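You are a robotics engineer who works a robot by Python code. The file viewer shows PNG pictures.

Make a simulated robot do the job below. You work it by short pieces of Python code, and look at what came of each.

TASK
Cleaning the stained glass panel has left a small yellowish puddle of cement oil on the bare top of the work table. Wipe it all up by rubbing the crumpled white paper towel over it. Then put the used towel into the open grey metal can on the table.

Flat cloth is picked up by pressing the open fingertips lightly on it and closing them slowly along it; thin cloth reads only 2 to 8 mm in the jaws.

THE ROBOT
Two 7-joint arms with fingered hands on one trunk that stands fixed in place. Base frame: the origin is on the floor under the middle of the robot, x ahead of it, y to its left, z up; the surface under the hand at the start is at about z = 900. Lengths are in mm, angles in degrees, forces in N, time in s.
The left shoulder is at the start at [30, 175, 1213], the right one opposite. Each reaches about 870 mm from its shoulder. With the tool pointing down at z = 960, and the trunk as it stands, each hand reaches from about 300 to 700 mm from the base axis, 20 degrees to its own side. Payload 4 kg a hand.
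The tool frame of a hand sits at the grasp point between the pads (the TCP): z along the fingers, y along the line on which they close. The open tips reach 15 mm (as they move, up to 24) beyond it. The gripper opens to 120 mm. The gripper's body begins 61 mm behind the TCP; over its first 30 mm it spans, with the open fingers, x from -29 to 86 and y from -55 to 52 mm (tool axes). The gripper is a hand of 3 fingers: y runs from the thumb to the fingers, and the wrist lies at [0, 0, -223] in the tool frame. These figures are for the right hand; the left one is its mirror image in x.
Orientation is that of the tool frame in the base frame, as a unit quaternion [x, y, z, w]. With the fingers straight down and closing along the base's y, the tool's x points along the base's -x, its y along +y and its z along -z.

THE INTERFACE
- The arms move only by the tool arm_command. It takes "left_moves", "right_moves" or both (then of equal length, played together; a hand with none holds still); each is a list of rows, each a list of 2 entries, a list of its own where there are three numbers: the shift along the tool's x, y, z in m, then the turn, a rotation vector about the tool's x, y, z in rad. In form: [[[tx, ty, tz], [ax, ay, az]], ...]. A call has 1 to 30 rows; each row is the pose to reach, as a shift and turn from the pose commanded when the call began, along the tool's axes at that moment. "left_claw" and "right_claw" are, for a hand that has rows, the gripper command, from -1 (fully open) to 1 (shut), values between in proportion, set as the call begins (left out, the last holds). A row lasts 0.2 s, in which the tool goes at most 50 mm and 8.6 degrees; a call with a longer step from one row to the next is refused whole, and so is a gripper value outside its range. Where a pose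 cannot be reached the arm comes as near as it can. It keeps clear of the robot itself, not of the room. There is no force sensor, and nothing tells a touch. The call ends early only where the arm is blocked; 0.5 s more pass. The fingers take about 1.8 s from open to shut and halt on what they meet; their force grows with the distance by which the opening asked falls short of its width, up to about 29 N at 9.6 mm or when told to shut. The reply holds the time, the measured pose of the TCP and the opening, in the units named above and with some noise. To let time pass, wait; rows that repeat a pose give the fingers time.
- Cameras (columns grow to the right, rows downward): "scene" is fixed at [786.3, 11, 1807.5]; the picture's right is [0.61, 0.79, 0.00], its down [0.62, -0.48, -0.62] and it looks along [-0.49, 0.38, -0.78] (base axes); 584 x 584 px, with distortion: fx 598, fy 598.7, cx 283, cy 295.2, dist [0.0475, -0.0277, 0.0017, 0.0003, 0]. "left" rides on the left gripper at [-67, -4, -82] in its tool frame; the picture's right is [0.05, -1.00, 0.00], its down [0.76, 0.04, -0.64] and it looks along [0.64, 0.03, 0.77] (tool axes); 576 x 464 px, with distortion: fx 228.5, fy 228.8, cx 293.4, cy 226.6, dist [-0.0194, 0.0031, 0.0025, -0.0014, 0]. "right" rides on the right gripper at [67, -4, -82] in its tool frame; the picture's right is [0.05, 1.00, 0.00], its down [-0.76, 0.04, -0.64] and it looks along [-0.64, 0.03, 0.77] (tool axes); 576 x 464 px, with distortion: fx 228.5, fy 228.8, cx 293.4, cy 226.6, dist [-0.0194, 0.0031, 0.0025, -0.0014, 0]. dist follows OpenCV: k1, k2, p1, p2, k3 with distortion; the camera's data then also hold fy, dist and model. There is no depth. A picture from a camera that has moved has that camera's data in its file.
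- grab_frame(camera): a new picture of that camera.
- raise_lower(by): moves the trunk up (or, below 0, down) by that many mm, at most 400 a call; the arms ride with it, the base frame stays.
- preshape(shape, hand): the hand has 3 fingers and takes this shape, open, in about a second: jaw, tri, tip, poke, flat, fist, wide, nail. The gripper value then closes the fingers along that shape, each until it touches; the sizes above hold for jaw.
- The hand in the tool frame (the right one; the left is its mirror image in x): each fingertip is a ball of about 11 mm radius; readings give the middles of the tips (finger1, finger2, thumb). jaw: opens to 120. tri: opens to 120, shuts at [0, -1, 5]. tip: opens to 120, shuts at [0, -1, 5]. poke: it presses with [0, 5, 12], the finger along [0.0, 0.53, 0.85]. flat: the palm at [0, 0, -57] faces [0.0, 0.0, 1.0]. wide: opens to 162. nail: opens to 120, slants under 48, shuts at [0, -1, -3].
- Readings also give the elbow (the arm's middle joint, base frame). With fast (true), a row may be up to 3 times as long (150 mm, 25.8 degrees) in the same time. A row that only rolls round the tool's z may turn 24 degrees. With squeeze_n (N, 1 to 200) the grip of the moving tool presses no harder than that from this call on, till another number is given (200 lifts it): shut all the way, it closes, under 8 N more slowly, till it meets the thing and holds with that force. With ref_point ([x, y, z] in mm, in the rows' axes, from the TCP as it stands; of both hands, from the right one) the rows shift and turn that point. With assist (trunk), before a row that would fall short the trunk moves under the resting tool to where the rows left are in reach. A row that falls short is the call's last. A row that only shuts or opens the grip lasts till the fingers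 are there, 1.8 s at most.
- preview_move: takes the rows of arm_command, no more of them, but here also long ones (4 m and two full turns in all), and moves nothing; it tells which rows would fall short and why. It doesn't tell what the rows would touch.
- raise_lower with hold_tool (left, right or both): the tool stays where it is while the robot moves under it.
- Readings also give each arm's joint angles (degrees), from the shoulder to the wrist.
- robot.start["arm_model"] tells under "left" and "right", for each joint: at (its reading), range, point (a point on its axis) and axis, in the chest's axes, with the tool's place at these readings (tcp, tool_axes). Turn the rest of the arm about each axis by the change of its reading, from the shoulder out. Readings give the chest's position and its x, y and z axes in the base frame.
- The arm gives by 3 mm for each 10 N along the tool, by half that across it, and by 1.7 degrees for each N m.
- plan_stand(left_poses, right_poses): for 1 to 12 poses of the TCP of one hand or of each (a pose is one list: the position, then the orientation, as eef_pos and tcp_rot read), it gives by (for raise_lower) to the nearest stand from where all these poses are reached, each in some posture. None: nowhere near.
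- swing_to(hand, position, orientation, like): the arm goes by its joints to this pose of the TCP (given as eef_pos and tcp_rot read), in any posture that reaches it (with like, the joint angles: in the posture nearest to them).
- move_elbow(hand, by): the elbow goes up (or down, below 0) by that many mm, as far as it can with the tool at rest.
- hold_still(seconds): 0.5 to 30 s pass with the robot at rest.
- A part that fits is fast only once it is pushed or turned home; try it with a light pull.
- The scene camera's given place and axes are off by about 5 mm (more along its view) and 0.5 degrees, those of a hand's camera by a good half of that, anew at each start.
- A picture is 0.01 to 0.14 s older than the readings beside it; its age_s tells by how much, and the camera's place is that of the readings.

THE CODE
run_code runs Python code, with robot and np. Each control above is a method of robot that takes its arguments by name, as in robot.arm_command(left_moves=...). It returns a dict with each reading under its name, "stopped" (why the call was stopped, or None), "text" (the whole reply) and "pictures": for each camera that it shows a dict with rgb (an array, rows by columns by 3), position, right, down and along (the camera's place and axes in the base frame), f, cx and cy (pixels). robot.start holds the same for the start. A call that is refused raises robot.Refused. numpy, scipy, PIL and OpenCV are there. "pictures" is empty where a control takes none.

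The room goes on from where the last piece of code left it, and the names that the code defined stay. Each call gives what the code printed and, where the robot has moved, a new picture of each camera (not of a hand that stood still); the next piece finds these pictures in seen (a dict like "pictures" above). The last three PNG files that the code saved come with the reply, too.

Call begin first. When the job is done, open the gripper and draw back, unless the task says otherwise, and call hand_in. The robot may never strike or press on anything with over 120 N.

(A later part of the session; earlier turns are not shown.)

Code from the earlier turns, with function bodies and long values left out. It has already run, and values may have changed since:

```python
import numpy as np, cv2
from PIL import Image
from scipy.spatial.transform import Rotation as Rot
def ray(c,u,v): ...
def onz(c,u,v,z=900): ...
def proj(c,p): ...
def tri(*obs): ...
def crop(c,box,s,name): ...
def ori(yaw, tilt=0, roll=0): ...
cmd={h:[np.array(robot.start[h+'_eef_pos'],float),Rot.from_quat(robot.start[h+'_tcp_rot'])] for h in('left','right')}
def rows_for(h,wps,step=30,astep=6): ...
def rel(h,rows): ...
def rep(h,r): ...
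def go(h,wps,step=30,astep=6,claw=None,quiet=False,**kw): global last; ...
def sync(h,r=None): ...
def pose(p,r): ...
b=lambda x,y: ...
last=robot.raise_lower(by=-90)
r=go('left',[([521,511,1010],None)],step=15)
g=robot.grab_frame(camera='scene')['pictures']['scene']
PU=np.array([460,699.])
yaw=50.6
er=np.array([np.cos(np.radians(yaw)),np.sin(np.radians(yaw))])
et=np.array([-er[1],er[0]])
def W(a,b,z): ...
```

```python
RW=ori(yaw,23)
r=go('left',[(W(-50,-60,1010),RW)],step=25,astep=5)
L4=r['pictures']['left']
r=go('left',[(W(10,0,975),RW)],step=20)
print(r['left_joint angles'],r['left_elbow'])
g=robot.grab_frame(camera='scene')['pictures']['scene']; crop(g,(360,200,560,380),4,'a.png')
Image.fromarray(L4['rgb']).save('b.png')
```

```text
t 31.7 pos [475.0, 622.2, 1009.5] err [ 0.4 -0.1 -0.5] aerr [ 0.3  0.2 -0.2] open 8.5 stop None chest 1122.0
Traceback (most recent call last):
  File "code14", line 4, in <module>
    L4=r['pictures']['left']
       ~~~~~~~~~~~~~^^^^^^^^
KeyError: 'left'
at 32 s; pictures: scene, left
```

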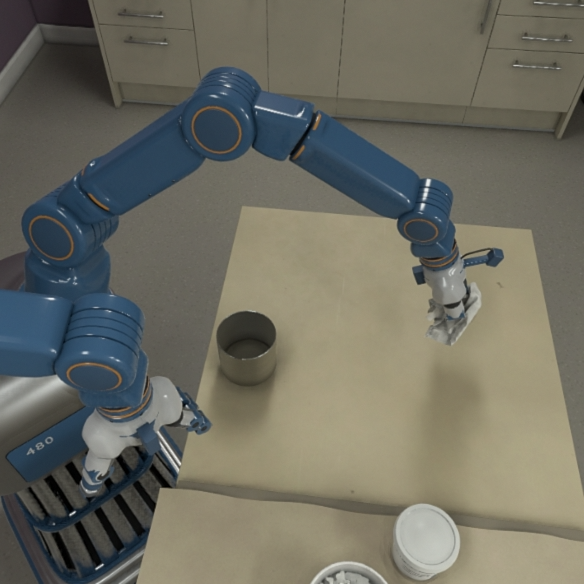

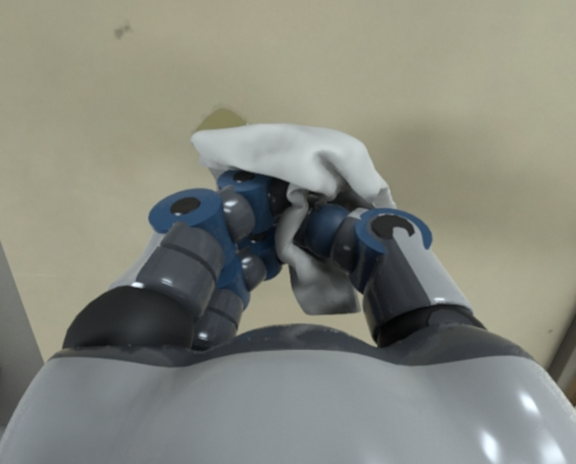

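```python
def snap(cam): return robot.grab_frame(camera=cam)['pictures'][cam]
r=go('left',[(W(8,0,975),RW)],step=20)
for z in (945,932,926,922):
    r=go('left',[(W(8,0,z),RW)]*2,step=8); print(r['left_fingertips'])
print(r['left_joint angles'],r['left_elbow'])
crop(snap('scene'),(360,200,560,380),4,'a.png')
```

```text
t 33.4 pos [464.0, 705.4, 975.7] err [-1.1  0.2  0.7] aerr [ 0.3  0.2 -0.1] open 8.4 stop None chest 1122.0
t 34.7 pos [463.8, 705.3, 944.1] err [-1.3  0.1 -0.9] aerr [ 0.3  0.2 -0.1] open 8.4 stop None chest 1122.0
[[-14.8, 7.7, 1.2], [16.0, 8.2, 0.8], [-0.2, -7.6, -2.3]]
t 35.6 pos [464.4, 705.0, 930.6] err [-0.7 -0.2 -1.4] aerr [ 0.3  0.2 -0.1] open 8.4 stop None chest 1122.0
[[-14.8, 7.7, 1.2], [16.0, 8.2, 0.8], [-0.2, -7.6, -2.3]]
t 36.3 pos [464.3, 704.2, 924.9] err [-0.8 -1.  -1.1] aerr [ 0.3  0.2 -0.1] open 8.4 stop None chest 1122.0
[[-14.8, 7.7, 1.2], [16.0, 8.2, 0.8], [-0.2, -7.6, -2.3]]
t 36.8 pos [464.4, 704.5, 920.3] err [-0.7 -0.7 -1.7] aerr [ 0.3  0.2 -0.1] open 8.4 stop None chest 1122.0
[[-14.8, 7.7, 1.2], [16.0, 8.2, 0.8], [-0.2, -7.6, -2.3]]
[45.0, 47.5, -8.2, 56.4, -9.7, 38.3, 95.1] [221.9, 424.4, 1245.4]
at 37 s; pictures: scene, left, a.png
```

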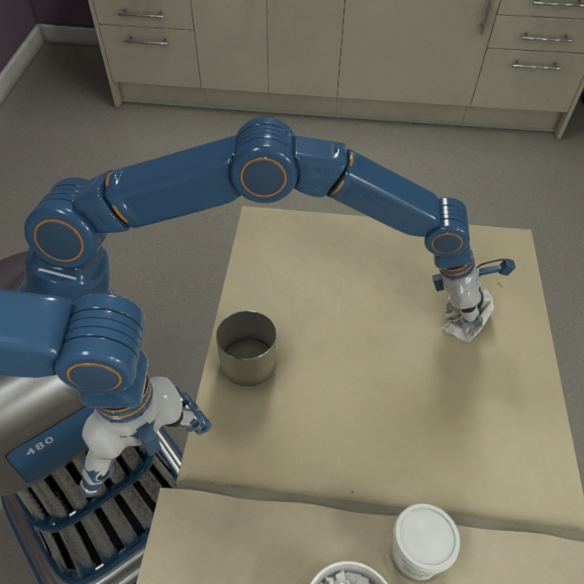

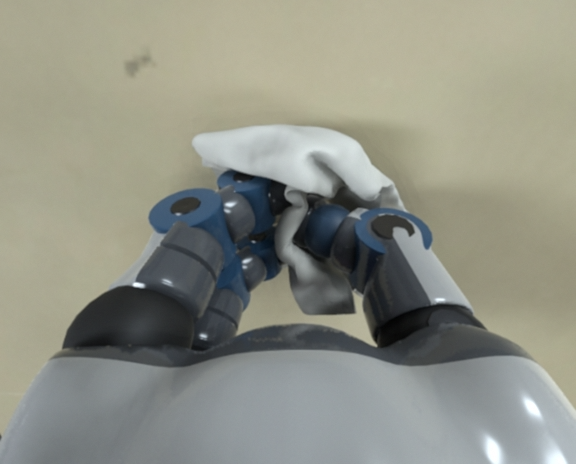

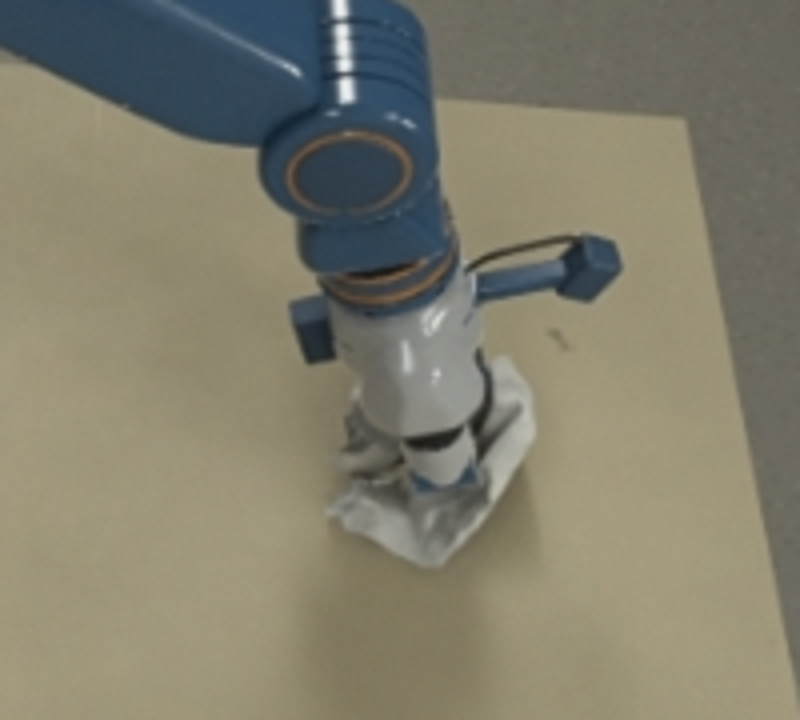

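```python
for z in (920,918,916):
    r=go('left',[(W(8,0,z),RW)]*3,step=8); print(r['left_fingertips'])
    if r['left_eef_pos'][2]-z>0: break
```

```text
t 37.7 pos [464.4, 704.3, 920.2] err [-0.7 -0.9  0.2] aerr [ 0.3  0.2 -0.1] open 7.2 stop None chest 1122.0
[[-14.8, 7.7, 1.2], [16.0, 8.2, 0.8], [-0.2, -7.6, -2.3]]
at 38 s; pictures: scene
```

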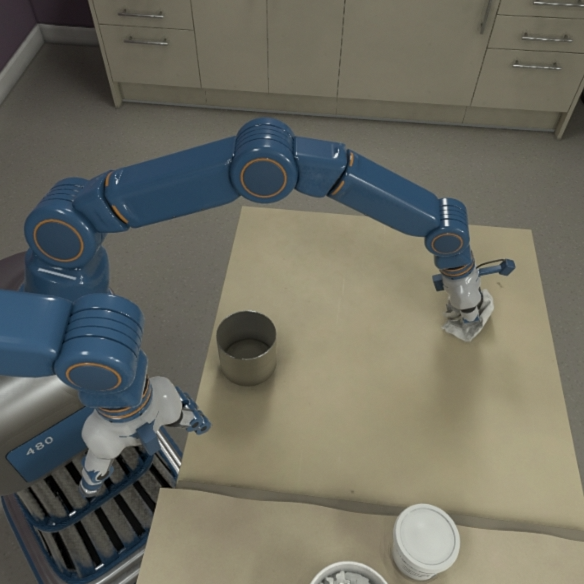

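```python
r=go('left',[(W(8,0,918),RW)]*3,step=8); print(r['left_fingertips'])
Image.fromarray(snap('left')['rgb']).save('a.png')
```

```text
t 38.4 pos [464.4, 704.3, 920.1] err [-0.7 -0.9  2.1] aerr [ 0.2  0.1 -0.1] open 7.2 stop None chest 1122.0
[[-14.8, 7.7, 1.2], [16.0, 8.2, 0.8], [-0.2, -7.6, -2.3]]
at 38 s; pictures: scene, a.png
```

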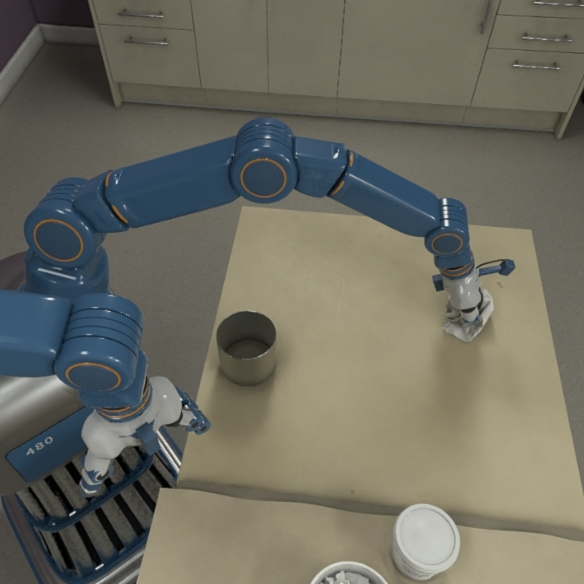

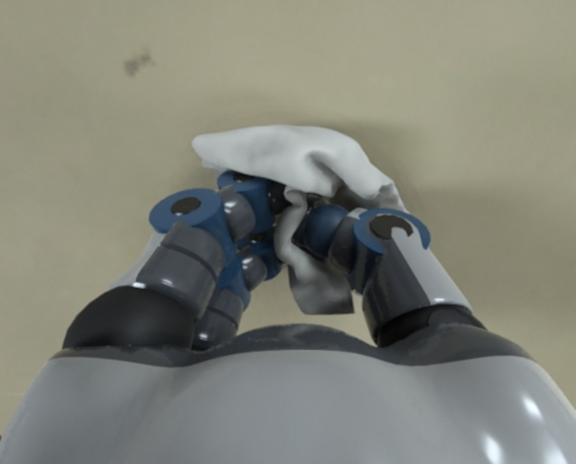

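```python
def circ(r0,r1,turns,z,a0=8,b0=0,n=12):
    N=int(turns*n)
    return [(W(a0+(r0+(r1-r0)*i/N)*np.cos(2*np.pi*i/n),b0+(r0+(r1-r0)*i/N)*np.sin(2*np.pi*i/n),z),RW) for i in range(N+1)]
r=go('left',circ(4,16,1,920),step=20); print(r['left_fingertips'])
r=go('left',circ(16,22,1,920),step=20); print(r['left_fingertips'])
crop(snap('scene'),(360,200,560,380),4,'a.png')
```

```text
t 41.4 pos [475.9, 716.9, 920.5] err [ 0.7 -0.6  0.5] aerr [ 0.3  0.2 -0.1] open 7.3 stop None chest 1122.0
[[-14.8, 7.7, 1.2], [16.3, 7.0, 1.0], [-0.2, -7.6, -2.3]]
t 44.4 pos [478.1, 718.1, 919.7] err [-0.9 -4.1 -0.3] aerr [ 0.4  0.3 -0.1] open 7.4 stop None chest 1121.6
[[-14.8, 7.7, 1.2], [17.1, 6.2, 0.2], [-0.2, -7.6, -2.3]]
at 44 s; pictures: scene, left, a.png
```

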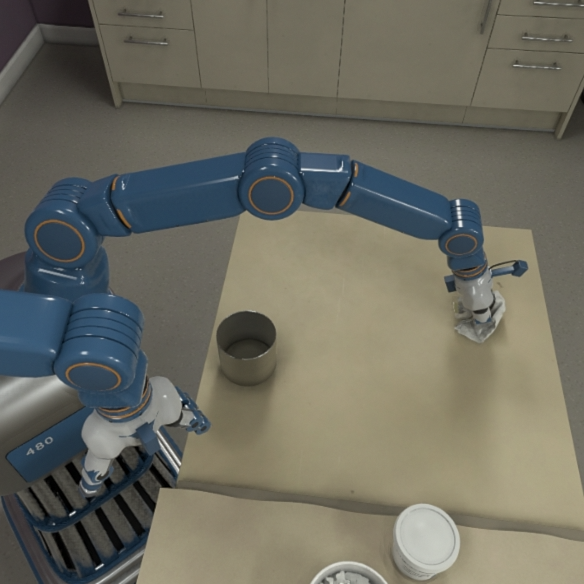

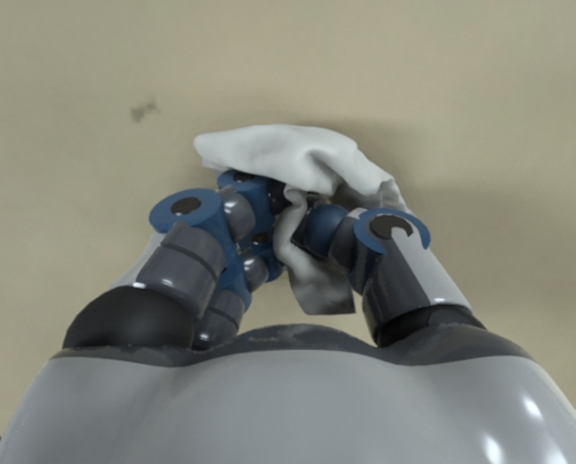

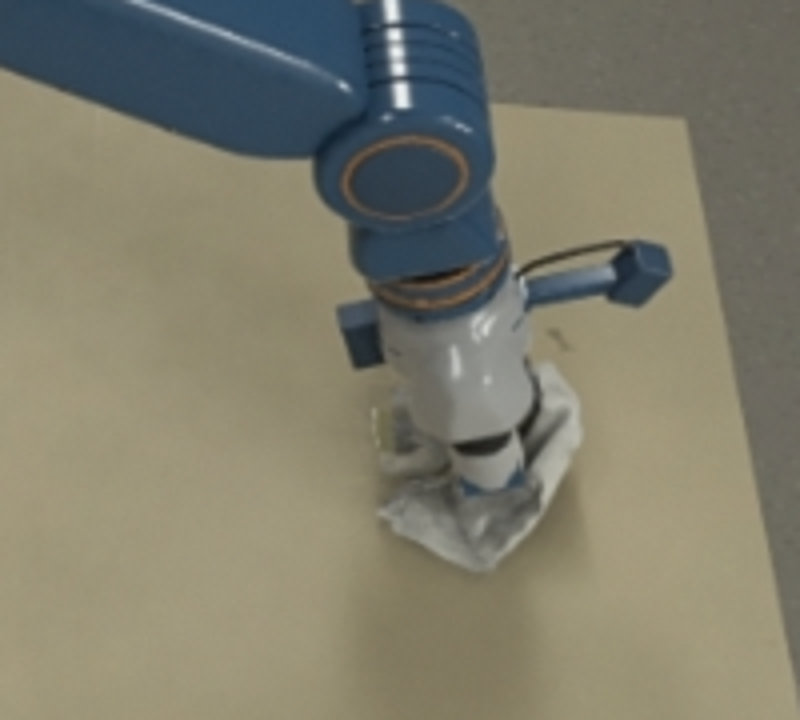

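```python
r=go('left',circ(22,4,1.5,920),step=20); print(r['left_fingertips'])
p=cmd['left'][0].copy(); p[2]=970
r=go('left',[(p,RW),(W(-75,-30,985),RW)],step=20)
robot.hold_still(seconds=0.5)
S5=snap('scene');L5=snap('left')
crop(S5,(400,250,540,380),6,'a.png')
print(proj(L5,W(0,0,901)))
crop(L5,(140,0,400,180),4,'b.png')
```

```text
t 48.5 pos [464.0, 702.5, 919.7] err [ 1.5  0.4 -0.3] aerr [ 0.1  0.1 -0.1] open 7.4 stop None chest 1121.6
[[-14.8, 7.7, 1.2], [17.5, 6.9, 1.2], [-0.2, -7.6, -2.3]]
t 50.6 pos [435.1, 620.0, 985.6] err [-0.5 -2.   0.6] aerr [ 0.3  0.  -0.1] open 4.7 stop None chest 1122.0
[[248.17023766  90.65855189]]
at 51 s; pictures: scene, left, a.png, b.png
```

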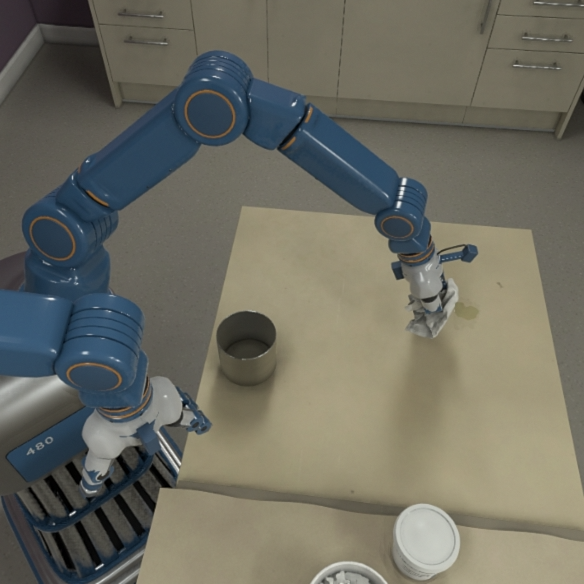

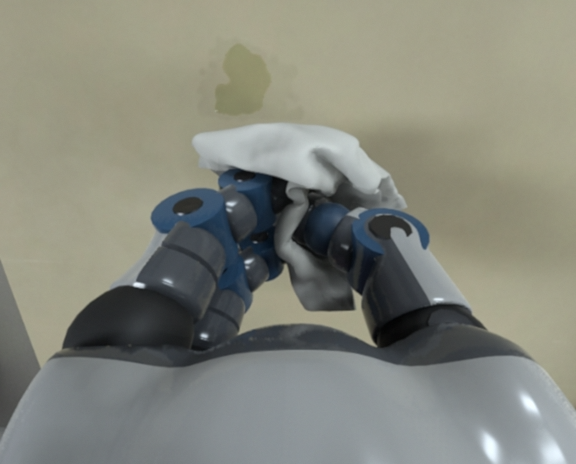

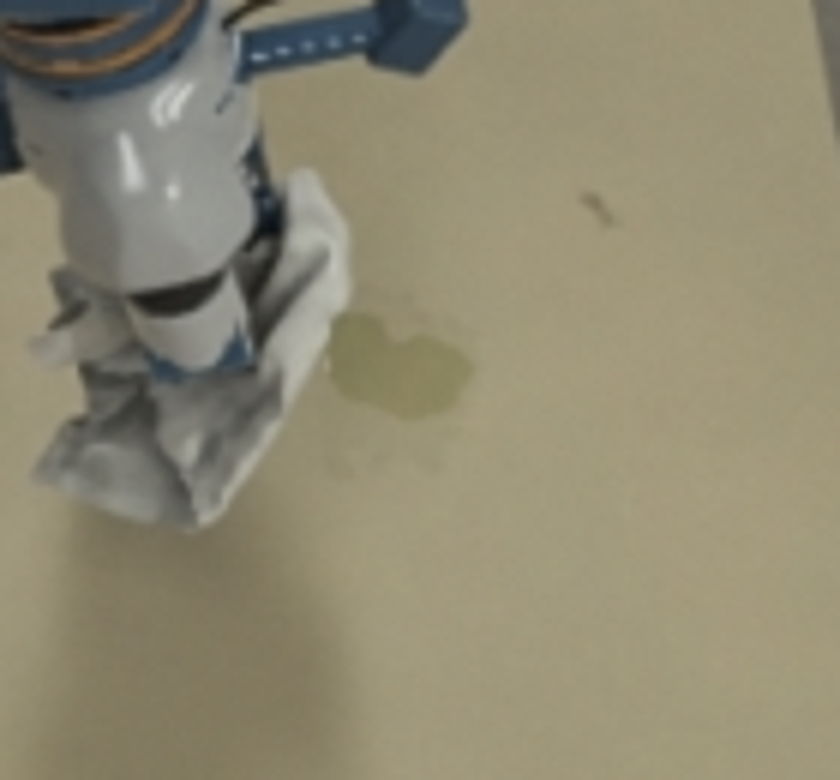

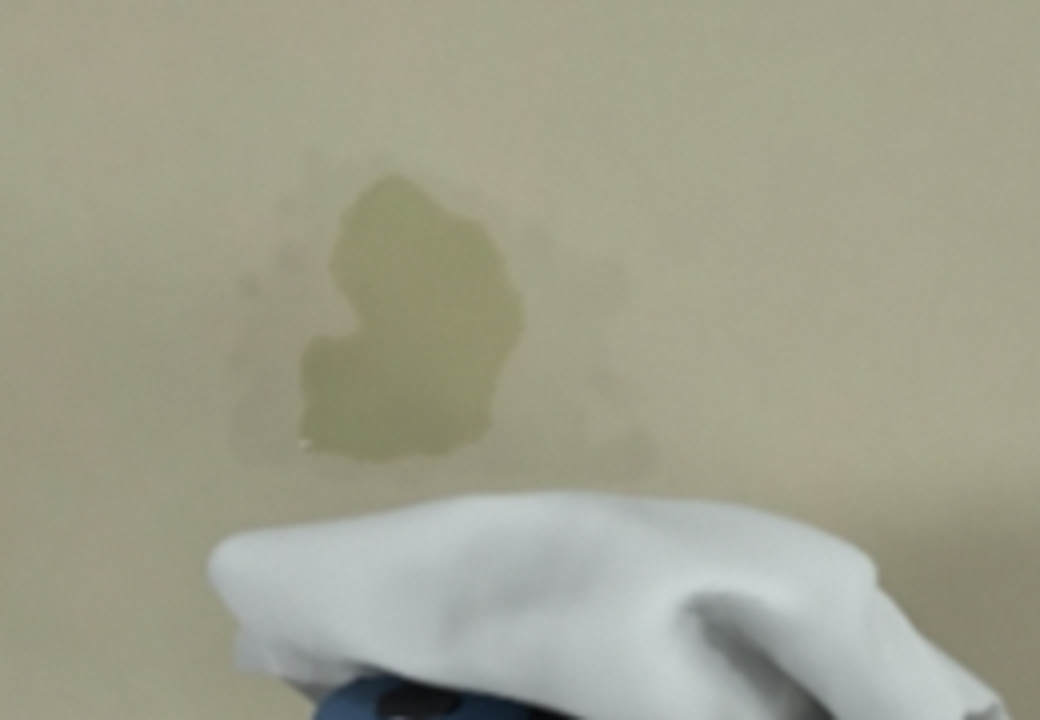

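```python
def topview(c,half=90,s=4,z=901):
    n=int(2*half*s)
    aa,bb=np.meshgrid(np.linspace(half,-half,n),np.linspace(half,-half,n),indexing='ij')
    pts=np.c_[PU[0]+aa.ravel()*er[0]+bb.ravel()*et[0],PU[1]+aa.ravel()*er[1]+bb.ravel()*et[1],np.full(n*n,z)]
    M=np.array([c['right'],c['down'],c['along']]); q=(pts-c['position'])@M.T
    x=q[:,0]/q[:,2];y=q[:,1]/q[:,2];k1,k2,p1,p2,k3=c['dist'];r2=x*x+y*y;f=1+k1*r2+k2*r2*r2
    u=c['f']*(x*f+2*p1*x*y+p2*(r2+2*x*x))+c['cx'];v=c['fy']*(y*f+p1*(r2+2*y*y)+2*p2*x*y)+c['cy']
    return cv2.remap(c['rgb'],u.reshape(n,n).astype('f4'),v.reshape(n,n).astype('f4'),cv2.INTER_CUBIC)
def showtop(c,name,gain=3,half=90,s=4):
    im=topview(c,half,s).astype(float); m=np.median(im[:im.shape[0]*2//3].reshape(-1,3),0)
    im=np.clip((im-m)*gain+150,0,255).astype('u1').copy()
    for k in range(-80,81,20):
        p=int((half-k)*s)
        cv2.line(im,(p,0),(p,8),(255,0,0),1);cv2.line(im,(0,p),(8,p),(255,0,0),1)
        cv2.putText(im,str(k),(p-10,22),0,.4,(255,0,0));cv2.putText(im,str(k),(10,p+4),0,.4,(255,0,0))
    Image.fromarray(im).save(name)
showtop(L5,'a.png')
print(last['left_fingertips'])
r=go('left',[([540,470,1110],ori(30,23))],step=25)
print(robot.preview_move(right_moves=rel('right',rows_for('right',[([500,270,1080],ori(70,45))])))['text'])
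```

```text
[[-15.8, 8.0, 2.3], [17.3, 8.1, 2.2], [0.5, -8.2, -1.2]]
t 53.7 pos [538.4, 469.5, 1111.3] err [-1.6 -0.5  1.3] aerr [-0.2 -0.1 -0. ] open 4.7 stop None chest 1122.0
every row is in reach
right fingertips at the last pose, as now bent (base frame): [[431.0, 288.0, 1067.0], [438.0, 308.0, 1088.0], [568.0, 248.0, 1079.0]]
at 54 s; pictures: scene, left, a.png
```

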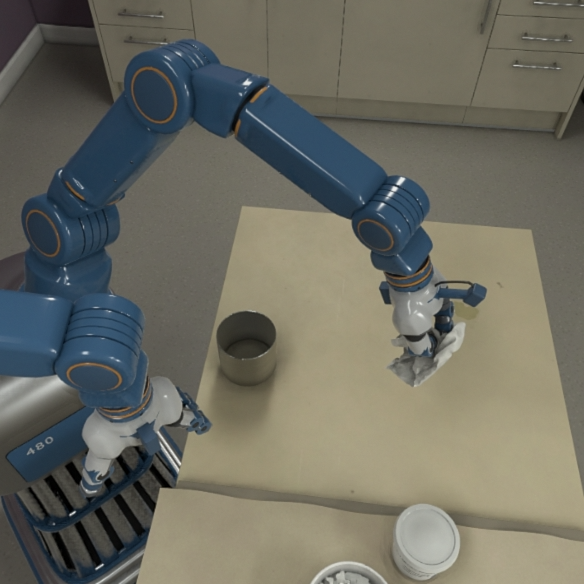

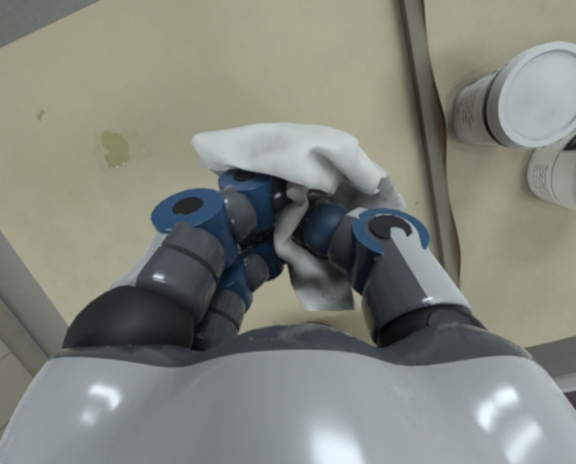

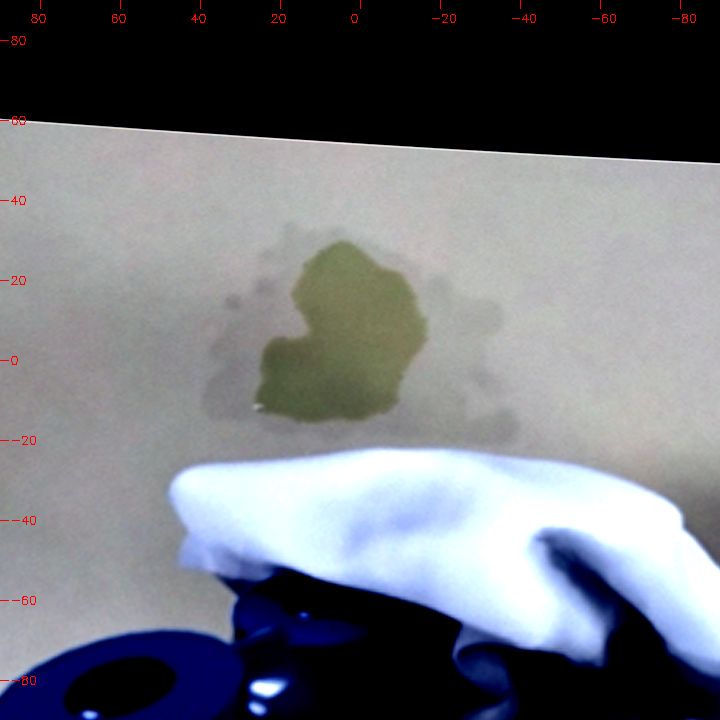

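```python
r=go('right',[([510,270,1070],ori(75,50))],step=30,astep=7)
r=go('left',[([540,470,1130],ori(10,5))],step=25)
robot.hold_still(seconds=0.5)
R6=snap('right'); u,v=proj(R6,cmd['left'][0])[0]; print(u,v)
im=Image.fromarray(R6['rgb']).crop((int(u-100),int(v-80),int(u+100),int(v+80))).rotate(180).resize((1000,800),Image.BICUBIC); im.save('a.png')
```

```text
t 56.8 pos [511.7, 270.1, 1071.2] err [1.7 0.1 1.2] aerr [-0.   0.1 -0.3] open 120.0 stop None chest 1122.0
t 58.3 pos [539.6, 470.8, 1129.4] err [-0.4  0.8 -0.6] aerr [ 0.2  0.1 -0.1] open 4.7 stop None chest 1122.0
302.8379488007433 269.28090304535635
at 59 s; pictures: scene, right, left, a.png
```

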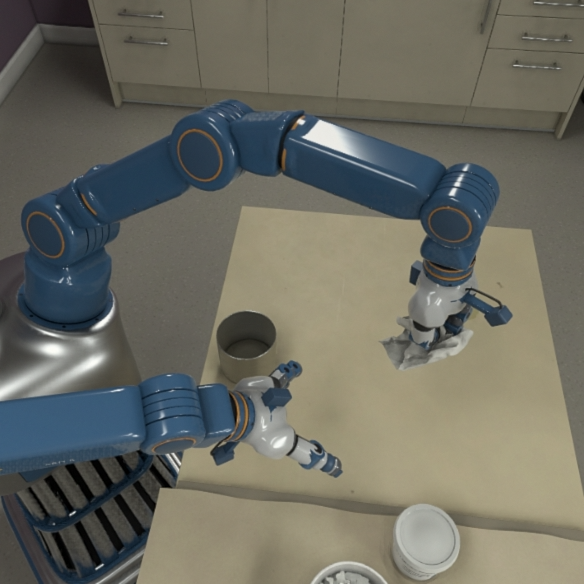

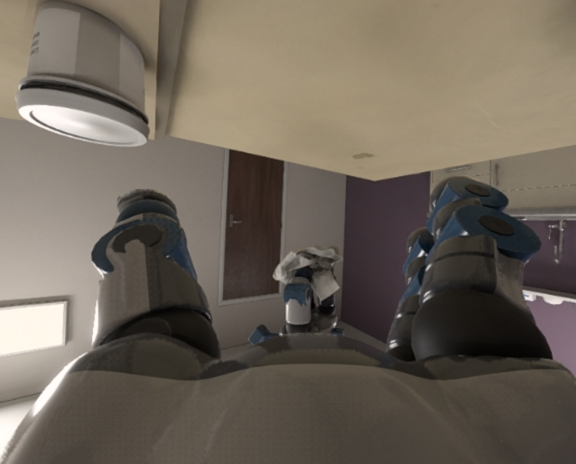

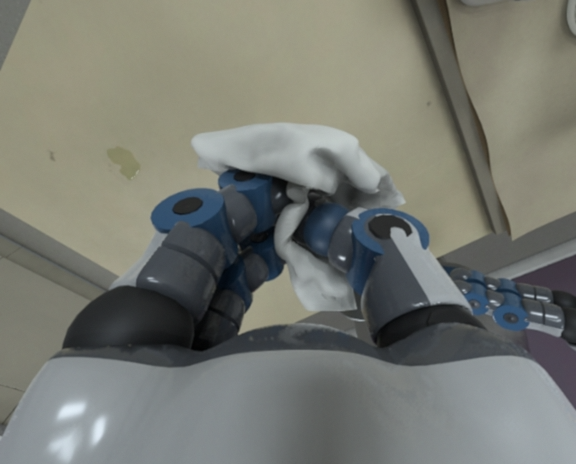

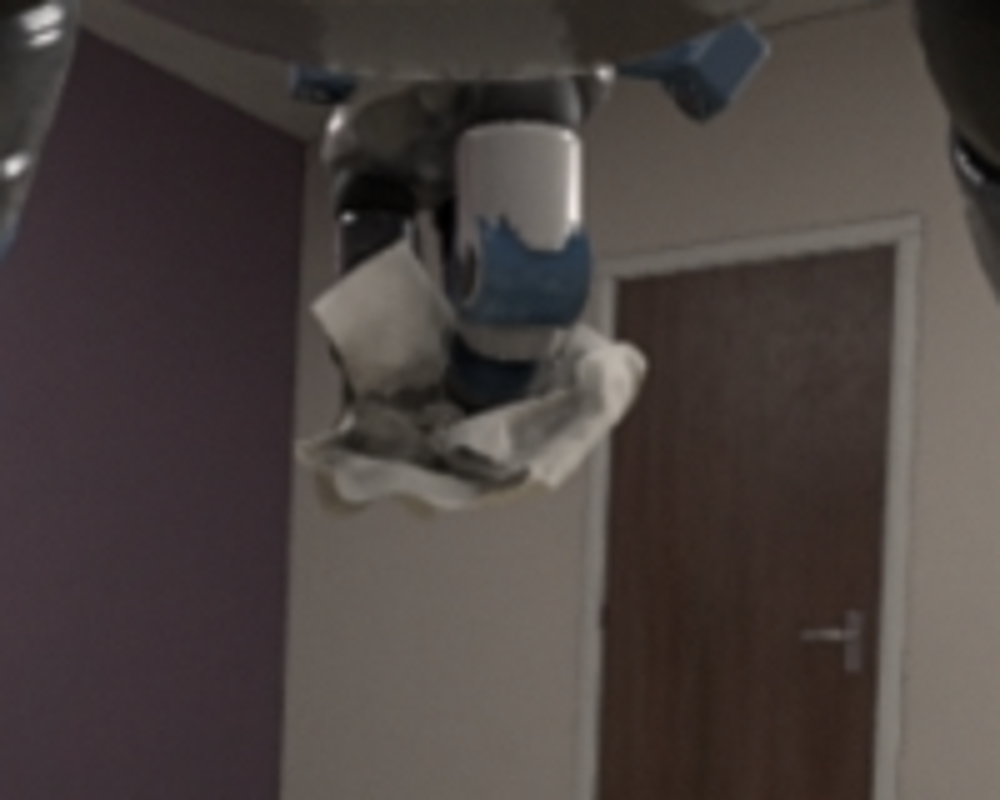

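```python
Rv=Rot.from_euler('x',-40,degrees=True)*ori(10,5)
print(Rv.as_matrix()[:,2])
print(robot.preview_move(left_moves=rel('left',rows_for('left',[([510,420,1150],Rv)])))['text'])
showtop(snap('left'),'b.png')
r=go('left',[([510,420,1150],Rv)],step=25,astep=5)
robot.hold_still(seconds=0.5)
R7=snap('right'); u,v=proj(R7,cmd['left'][0])[0]; print(u,v)
im=Image.fromarray(np.clip(R7['rgb']*1.5,0,255).astype('u1')).crop((int(u-100),int(v-80),int(u+100),int(v+80))).rotate(180).resize((1000,800),Image.BICUBIC); im.save('a.png')
```

```text
[ 0.08583165 -0.62874796 -0.77285764]
every row is in reach
left fingertips at the last pose, as now bent (base frame): [[524.0, 428.0, 1143.0], [492.0, 422.0, 1144.0], [511.0, 415.0, 1156.0]]
t 61.1 pos [510.3, 421.3, 1150.1] err [0.3 1.3 0.1] aerr [0.4 0.1 0.1] open 4.7 stop None chest 1122.0
320.3671265844704 297.377608680182
at 62 s; pictures: scene, left, b.png, a.png
```

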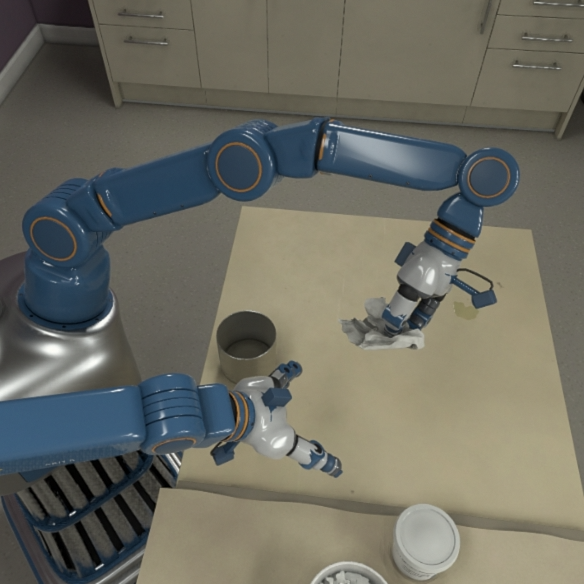

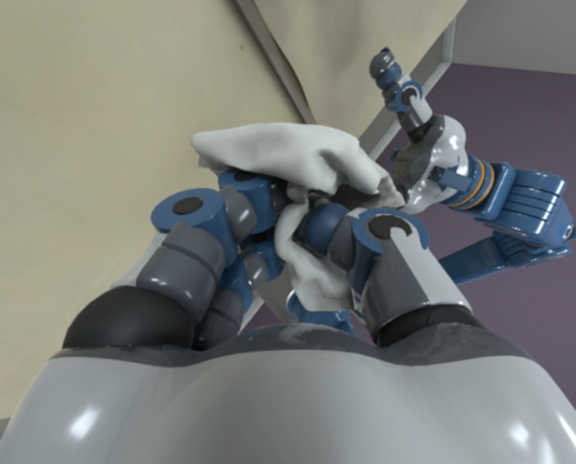

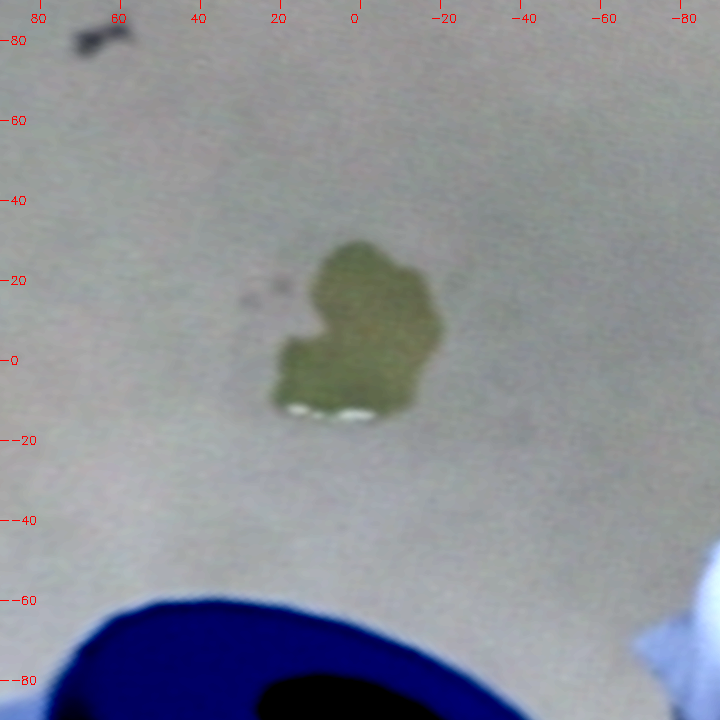

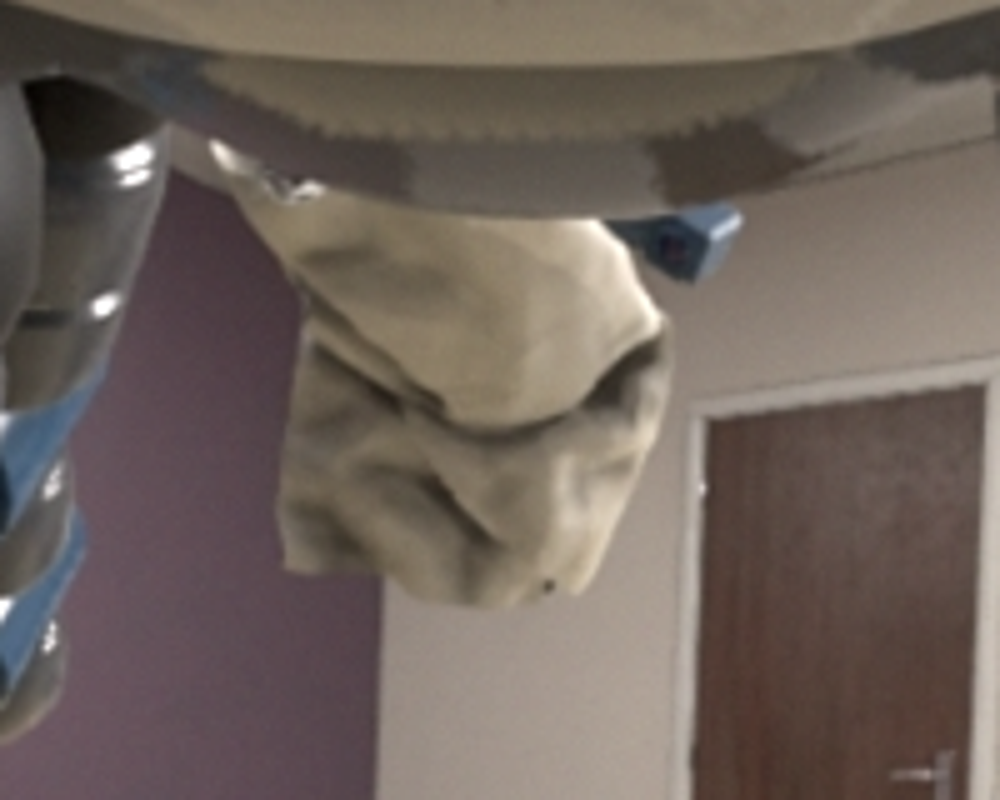

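```python
r=go('left',[(W(-60,-60,1060),RW),(W(10,0,960),RW)],step=30,astep=6)
r=go('left',[(W(20,0,930),RW),(W(20,0,921),RW)],step=8)
zz=920
w=[]
for i,a in enumerate((40,30,20,10)):
    s=1 if i%2==0 else -1
    w+=[(W(a,-32*s,zz),RW),(W(a,32*s,zz),RW)]
for k in range(0,len(w),2):
    r=go('left',w[k:k+2],step=10); print(r['left_fingertips'])
Rs=snap('right'); u,v=proj(Rs,cmd['left'][0])[0]
Image.fromarray(Rs['rgb']).crop((int(u-60),int(v-30),int(u+60),int(v+50))).rotate(180).resize((960,640),Image.BICUBIC).save('b.png')
def look():
    p=cmd['left'][0].copy(); p[2]=960
    go('left',[(p,RW)],step=12)
    go('left',[(W(-80,-70,1010),RW)],step=25)
    robot.hold_still(seconds=0.5)
    c=snap('left'); showtop(c,'a.png'); return c
L8=look()
```

```text
t 65.4 pos [468.4, 706.6, 955.8] err [ 2.1 -0.1 -4.2] aerr [ 0.1  0.2 -0.2] open 3.7 stop None chest 1123.5
t 67.3 pos [472.9, 714.4, 922.9] err [ 0.2 -0.1  1.9] aerr [ 0.4  0.1 -0.1] open 3.5 stop None chest 1123.5
t 69.9 pos [462.3, 747.7, 921.6] err [ 1.6 -2.5  1.6] aerr [ 0.4  0.1 -0.1] open 3.3 stop None chest 1123.5
[[-15.9, 6.9, 2.9], [16.9, 5.5, 1.0], [-0.7, -8.3, 0.7]]
t 72.1 pos [503.9, 703.7, 921.9] err [0.1 1.8 1.9] aerr [ 0.1  0.1 -0. ] open 3.1 stop None chest 1123.5
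[[-15.9, 6.9, 2.9], [16.9, 5.5, 1.0], [-0.7, -8.3, 0.7]]
t 74.0 pos [449.0, 733.3, 921.2] err [ 1.  -1.5  1.2] aerr [ 0.5  0.  -0.1] open 3.6 stop None chest 1123.0
[[-15.9, 6.9, 2.9], [17.2, 5.1, 2.6], [-0.7, -8.3, 0.7]]
t 76.2 pos [489.7, 685.6, 921.6] err [-1.4 -0.8  1.6] aerr [ 0.2  0.2 -0.1] open 3.3 stop None chest 1123.0
[[-15.9, 6.9, 2.9], [16.6, 5.8, 1.8], [-0.7, -8.3, 0.7]]
t 77.4 pos [490.2, 685.9, 956.6] err [-0.9 -0.5 -3.4] aerr [ 0.3  0.3 -0.1] open 3.5 stop None chest 1122.9
t 79.0 pos [463.1, 590.9, 1009.5] err [-0.2 -1.9 -0.5] aerr [ 0.3  0.2 -0.1] open 3.5 stop None chest 1123.0
at 80 s; pictures: scene, left, b.png, a.png
```

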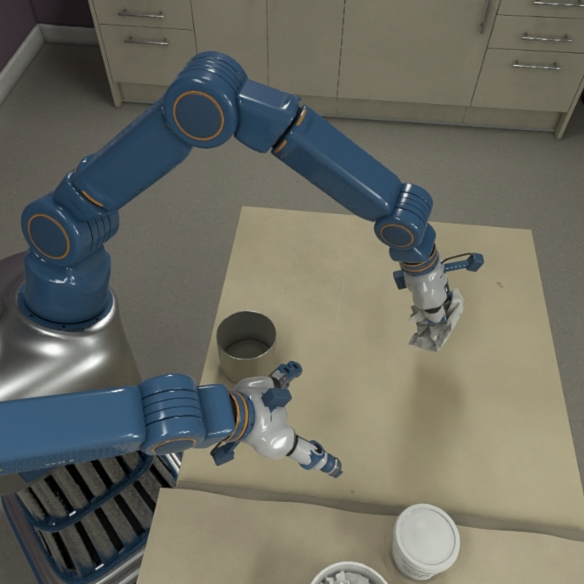

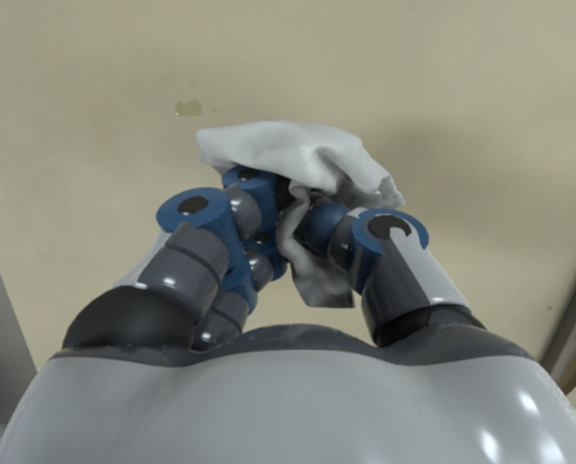

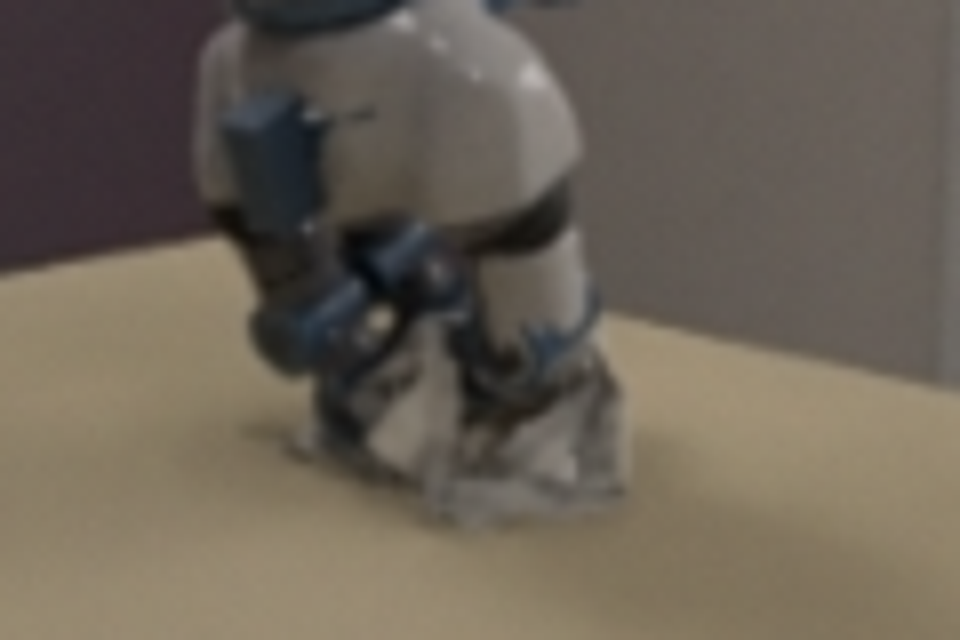

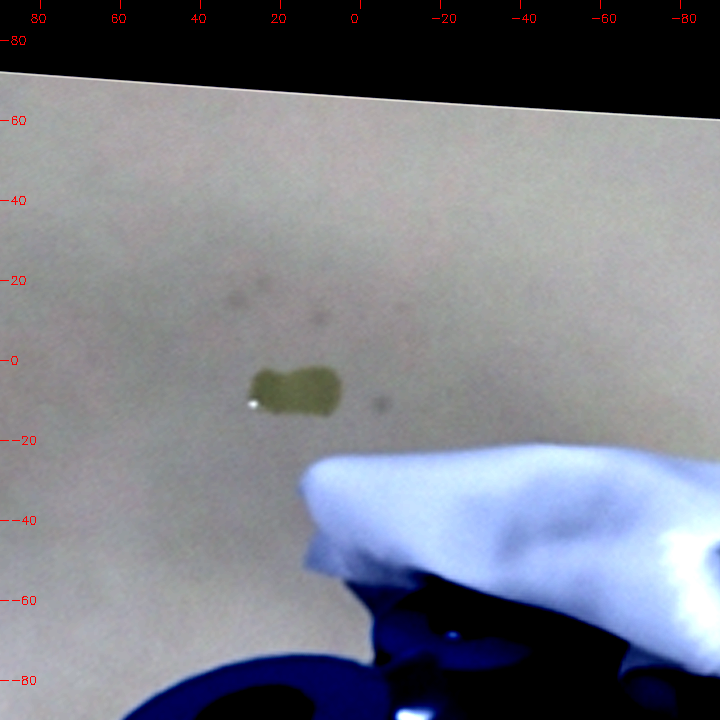

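```python
def down(a,b):
    go('left',[(W(a,b,960),RW)],step=25)
    go('left',[(W(a,b,930),RW),(W(a,b,921),RW)],step=8)
down(-5,-15)
w=[]
for i,a in enumerate((-5,3,11,19,27,35)):
    bs=(-20,45) if i%2==0 else (45,-20)
    w+=[(W(a,bs[0],zz),RW),(W(a,bs[1],zz),RW)]
for k in range(0,len(w),4):
    r=go('left',w[k:k+4],step=10); print(r['left_fingertips'])
L9=look()
```

```text
t 81.3 pos [467.0, 684.0, 960.3] err [-1.4 -1.6  0.3] aerr [ 0.3  0.3 -0.1] open 3.5 stop None chest 1123.0
t 83.0 pos [467.0, 686.1, 922.5] err [-1.4  0.5  1.5] aerr [ 0.3  0.2 -0.1] open 3.5 stop None chest 1123.0
t 86.7 pos [475.6, 688.6, 922.2] err [-1.8 -0.   2.2] aerr [ 0.2  0.2 -0.1] open 3.4 stop None chest 1123.3
[[-17.0, 5.6, 2.7], [18.1, 4.9, 1.5], [0.3, -6.9, 0.0]]
t 90.2 pos [487.5, 700.0, 921.2] err [-0.  -1.   1.2] aerr [ 0.3  0.3 -0.1] open 3.3 stop None chest 1123.3
[[-17.0, 5.6, 2.7], [19.1, 4.1, 1.1], [0.2, -6.7, -1.1]]
t 93.8 pos [497.4, 714.4, 921.0] err [-0.3  1.   1. ] aerr [0.2 0.1 0. ] open 3.3 stop None chest 1123.3
[[-17.0, 5.6, 2.7], [18.5, 3.5, 0.9], [0.2, -6.7, -1.1]]
t 95.1 pos [498.1, 711.8, 960.3] err [ 0.4 -1.6  0.3] aerr [ 0.2  0.3 -0.2] open 3.0 stop None chest 1123.3
t 96.8 pos [460.9, 593.1, 1009.6] err [-2.4  0.3 -0.4] aerr [ 0.2  0.1 -0.2] open 1.4 stop None chest 1123.9
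at 97 s; pictures: scene, a.png
```

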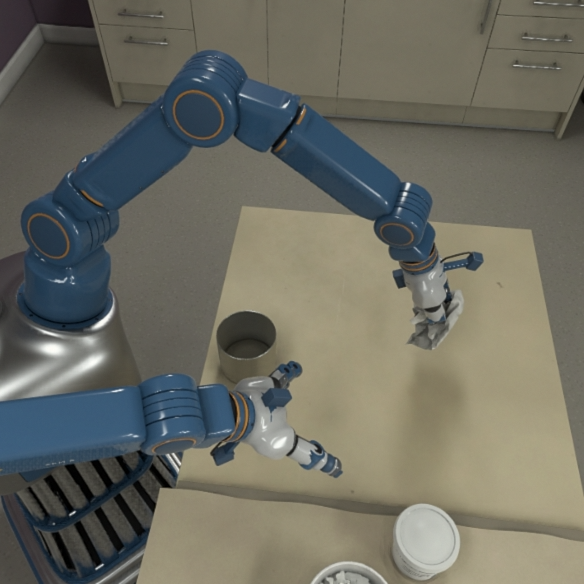

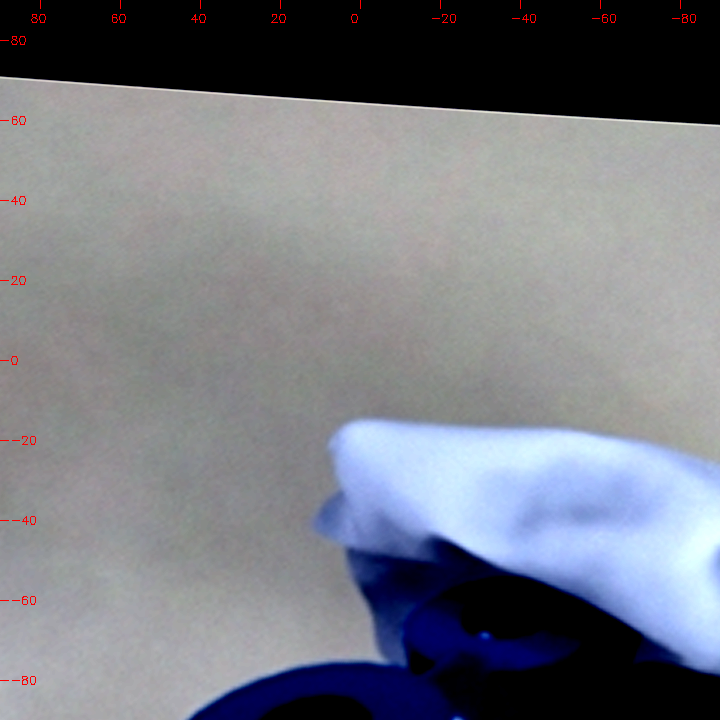

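```python
print(last['left_fingertips'])
r=go('left',[(W(-150,-60,1010),ori(yaw,26))],step=15)
robot.hold_still(seconds=0.5)
L10=snap('left'); showtop(L10,'a.png',half=110,s=3.5)
S10=snap('scene'); crop(S10,(380,240,540,400),5,'b.png')
```

```text
[[-18.5, 4.7, 3.9], [17.9, 4.0, 4.2], [-0.2, -9.2, 1.1]]
t 98.9 pos [409.7, 542.2, 1010.5] err [-1.5 -2.8  0.5] aerr [ 0.1  0.4 -0.1] open 1.4 stop None chest 1123.9
at 99 s; pictures: scene, left, a.png, b.png
```

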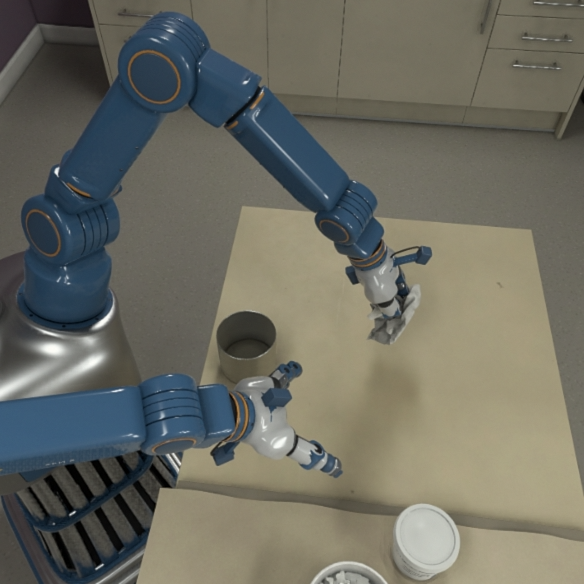

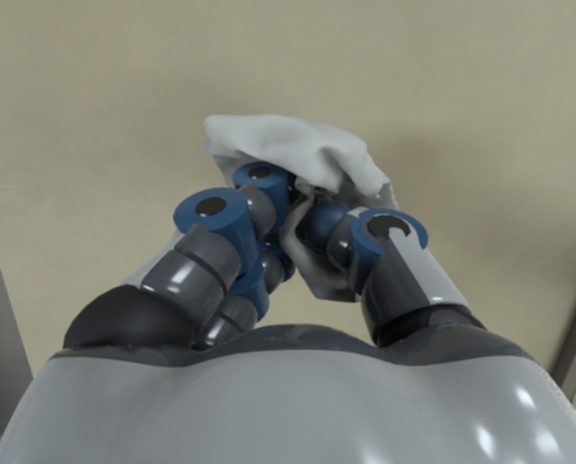

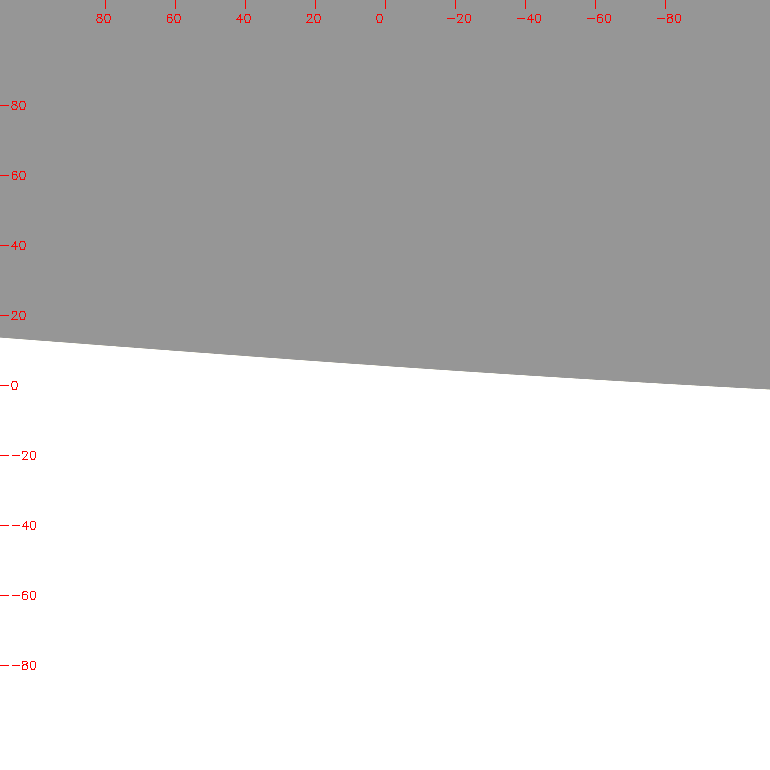

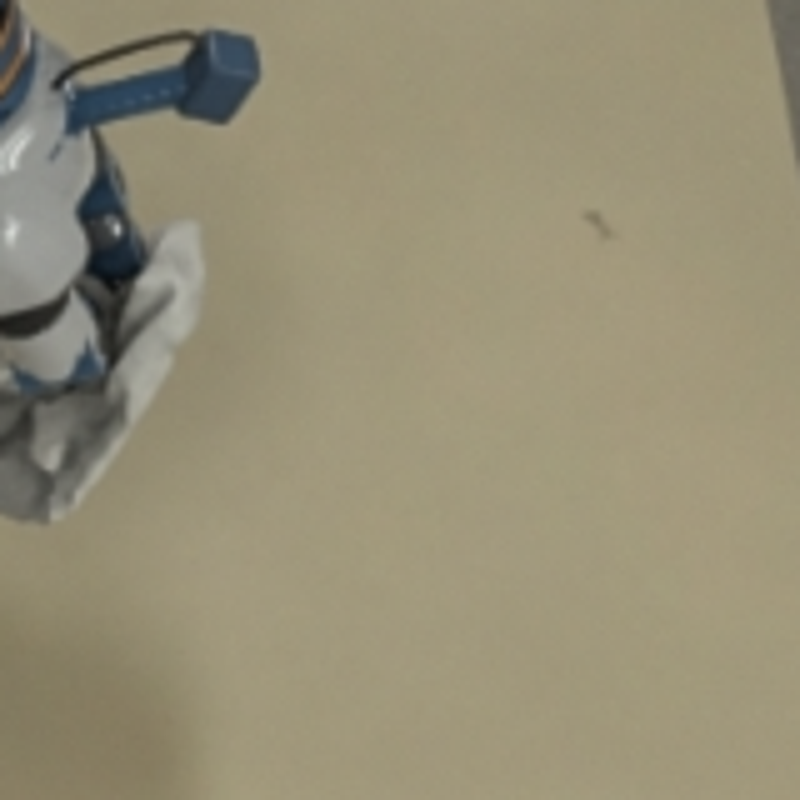

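```python
r=go('left',[(W(-110,-10,990),ori(yaw,42))],step=15,astep=3)
robot.hold_still(seconds=0.5)
cs=[snap('left') for _ in range(4)]
c=dict(cs[0]); c['rgb']=np.mean([x['rgb'] for x in cs],0).astype('f4')
def flat(c,name,gain=8,half=100,s=4):
    im=topview(c,half,s).astype('f4')
    bg=cv2.medianBlur(np.clip(im,0,255).astype('u1'),151).astype('f4')
    bg=cv2.GaussianBlur(bg,(0,0),15)
    o=np.clip((cv2.GaussianBlur(im,(0,0),2)-bg)*gain+140,0,255).astype('u1').copy()
    for k in range(-80,81,20):
        p=int((half-k)*s)
        cv2.putText(o,str(k),(p-10,22),0,.4,(255,0,0));cv2.putText(o,str(k),(10,p+4),0,.4,(255,0,0))
    Image.fromarray(o).save(name)
flat(c,'a.png')
cs=[snap('scene') for _ in range(4)]
c=dict(cs[0]); c['rgb']=np.mean([x['rgb'] for x in cs],0).astype('f4'); flat(c,'b.png')
```

```text
t 101.1 pos [397.4, 607.8, 990.4] err [-0.5  0.1  0.4] aerr [0.4 0.2 0. ] open 1.4 stop None chest 1123.5
at 102 s; pictures: scene, left, a.png, b.png
```

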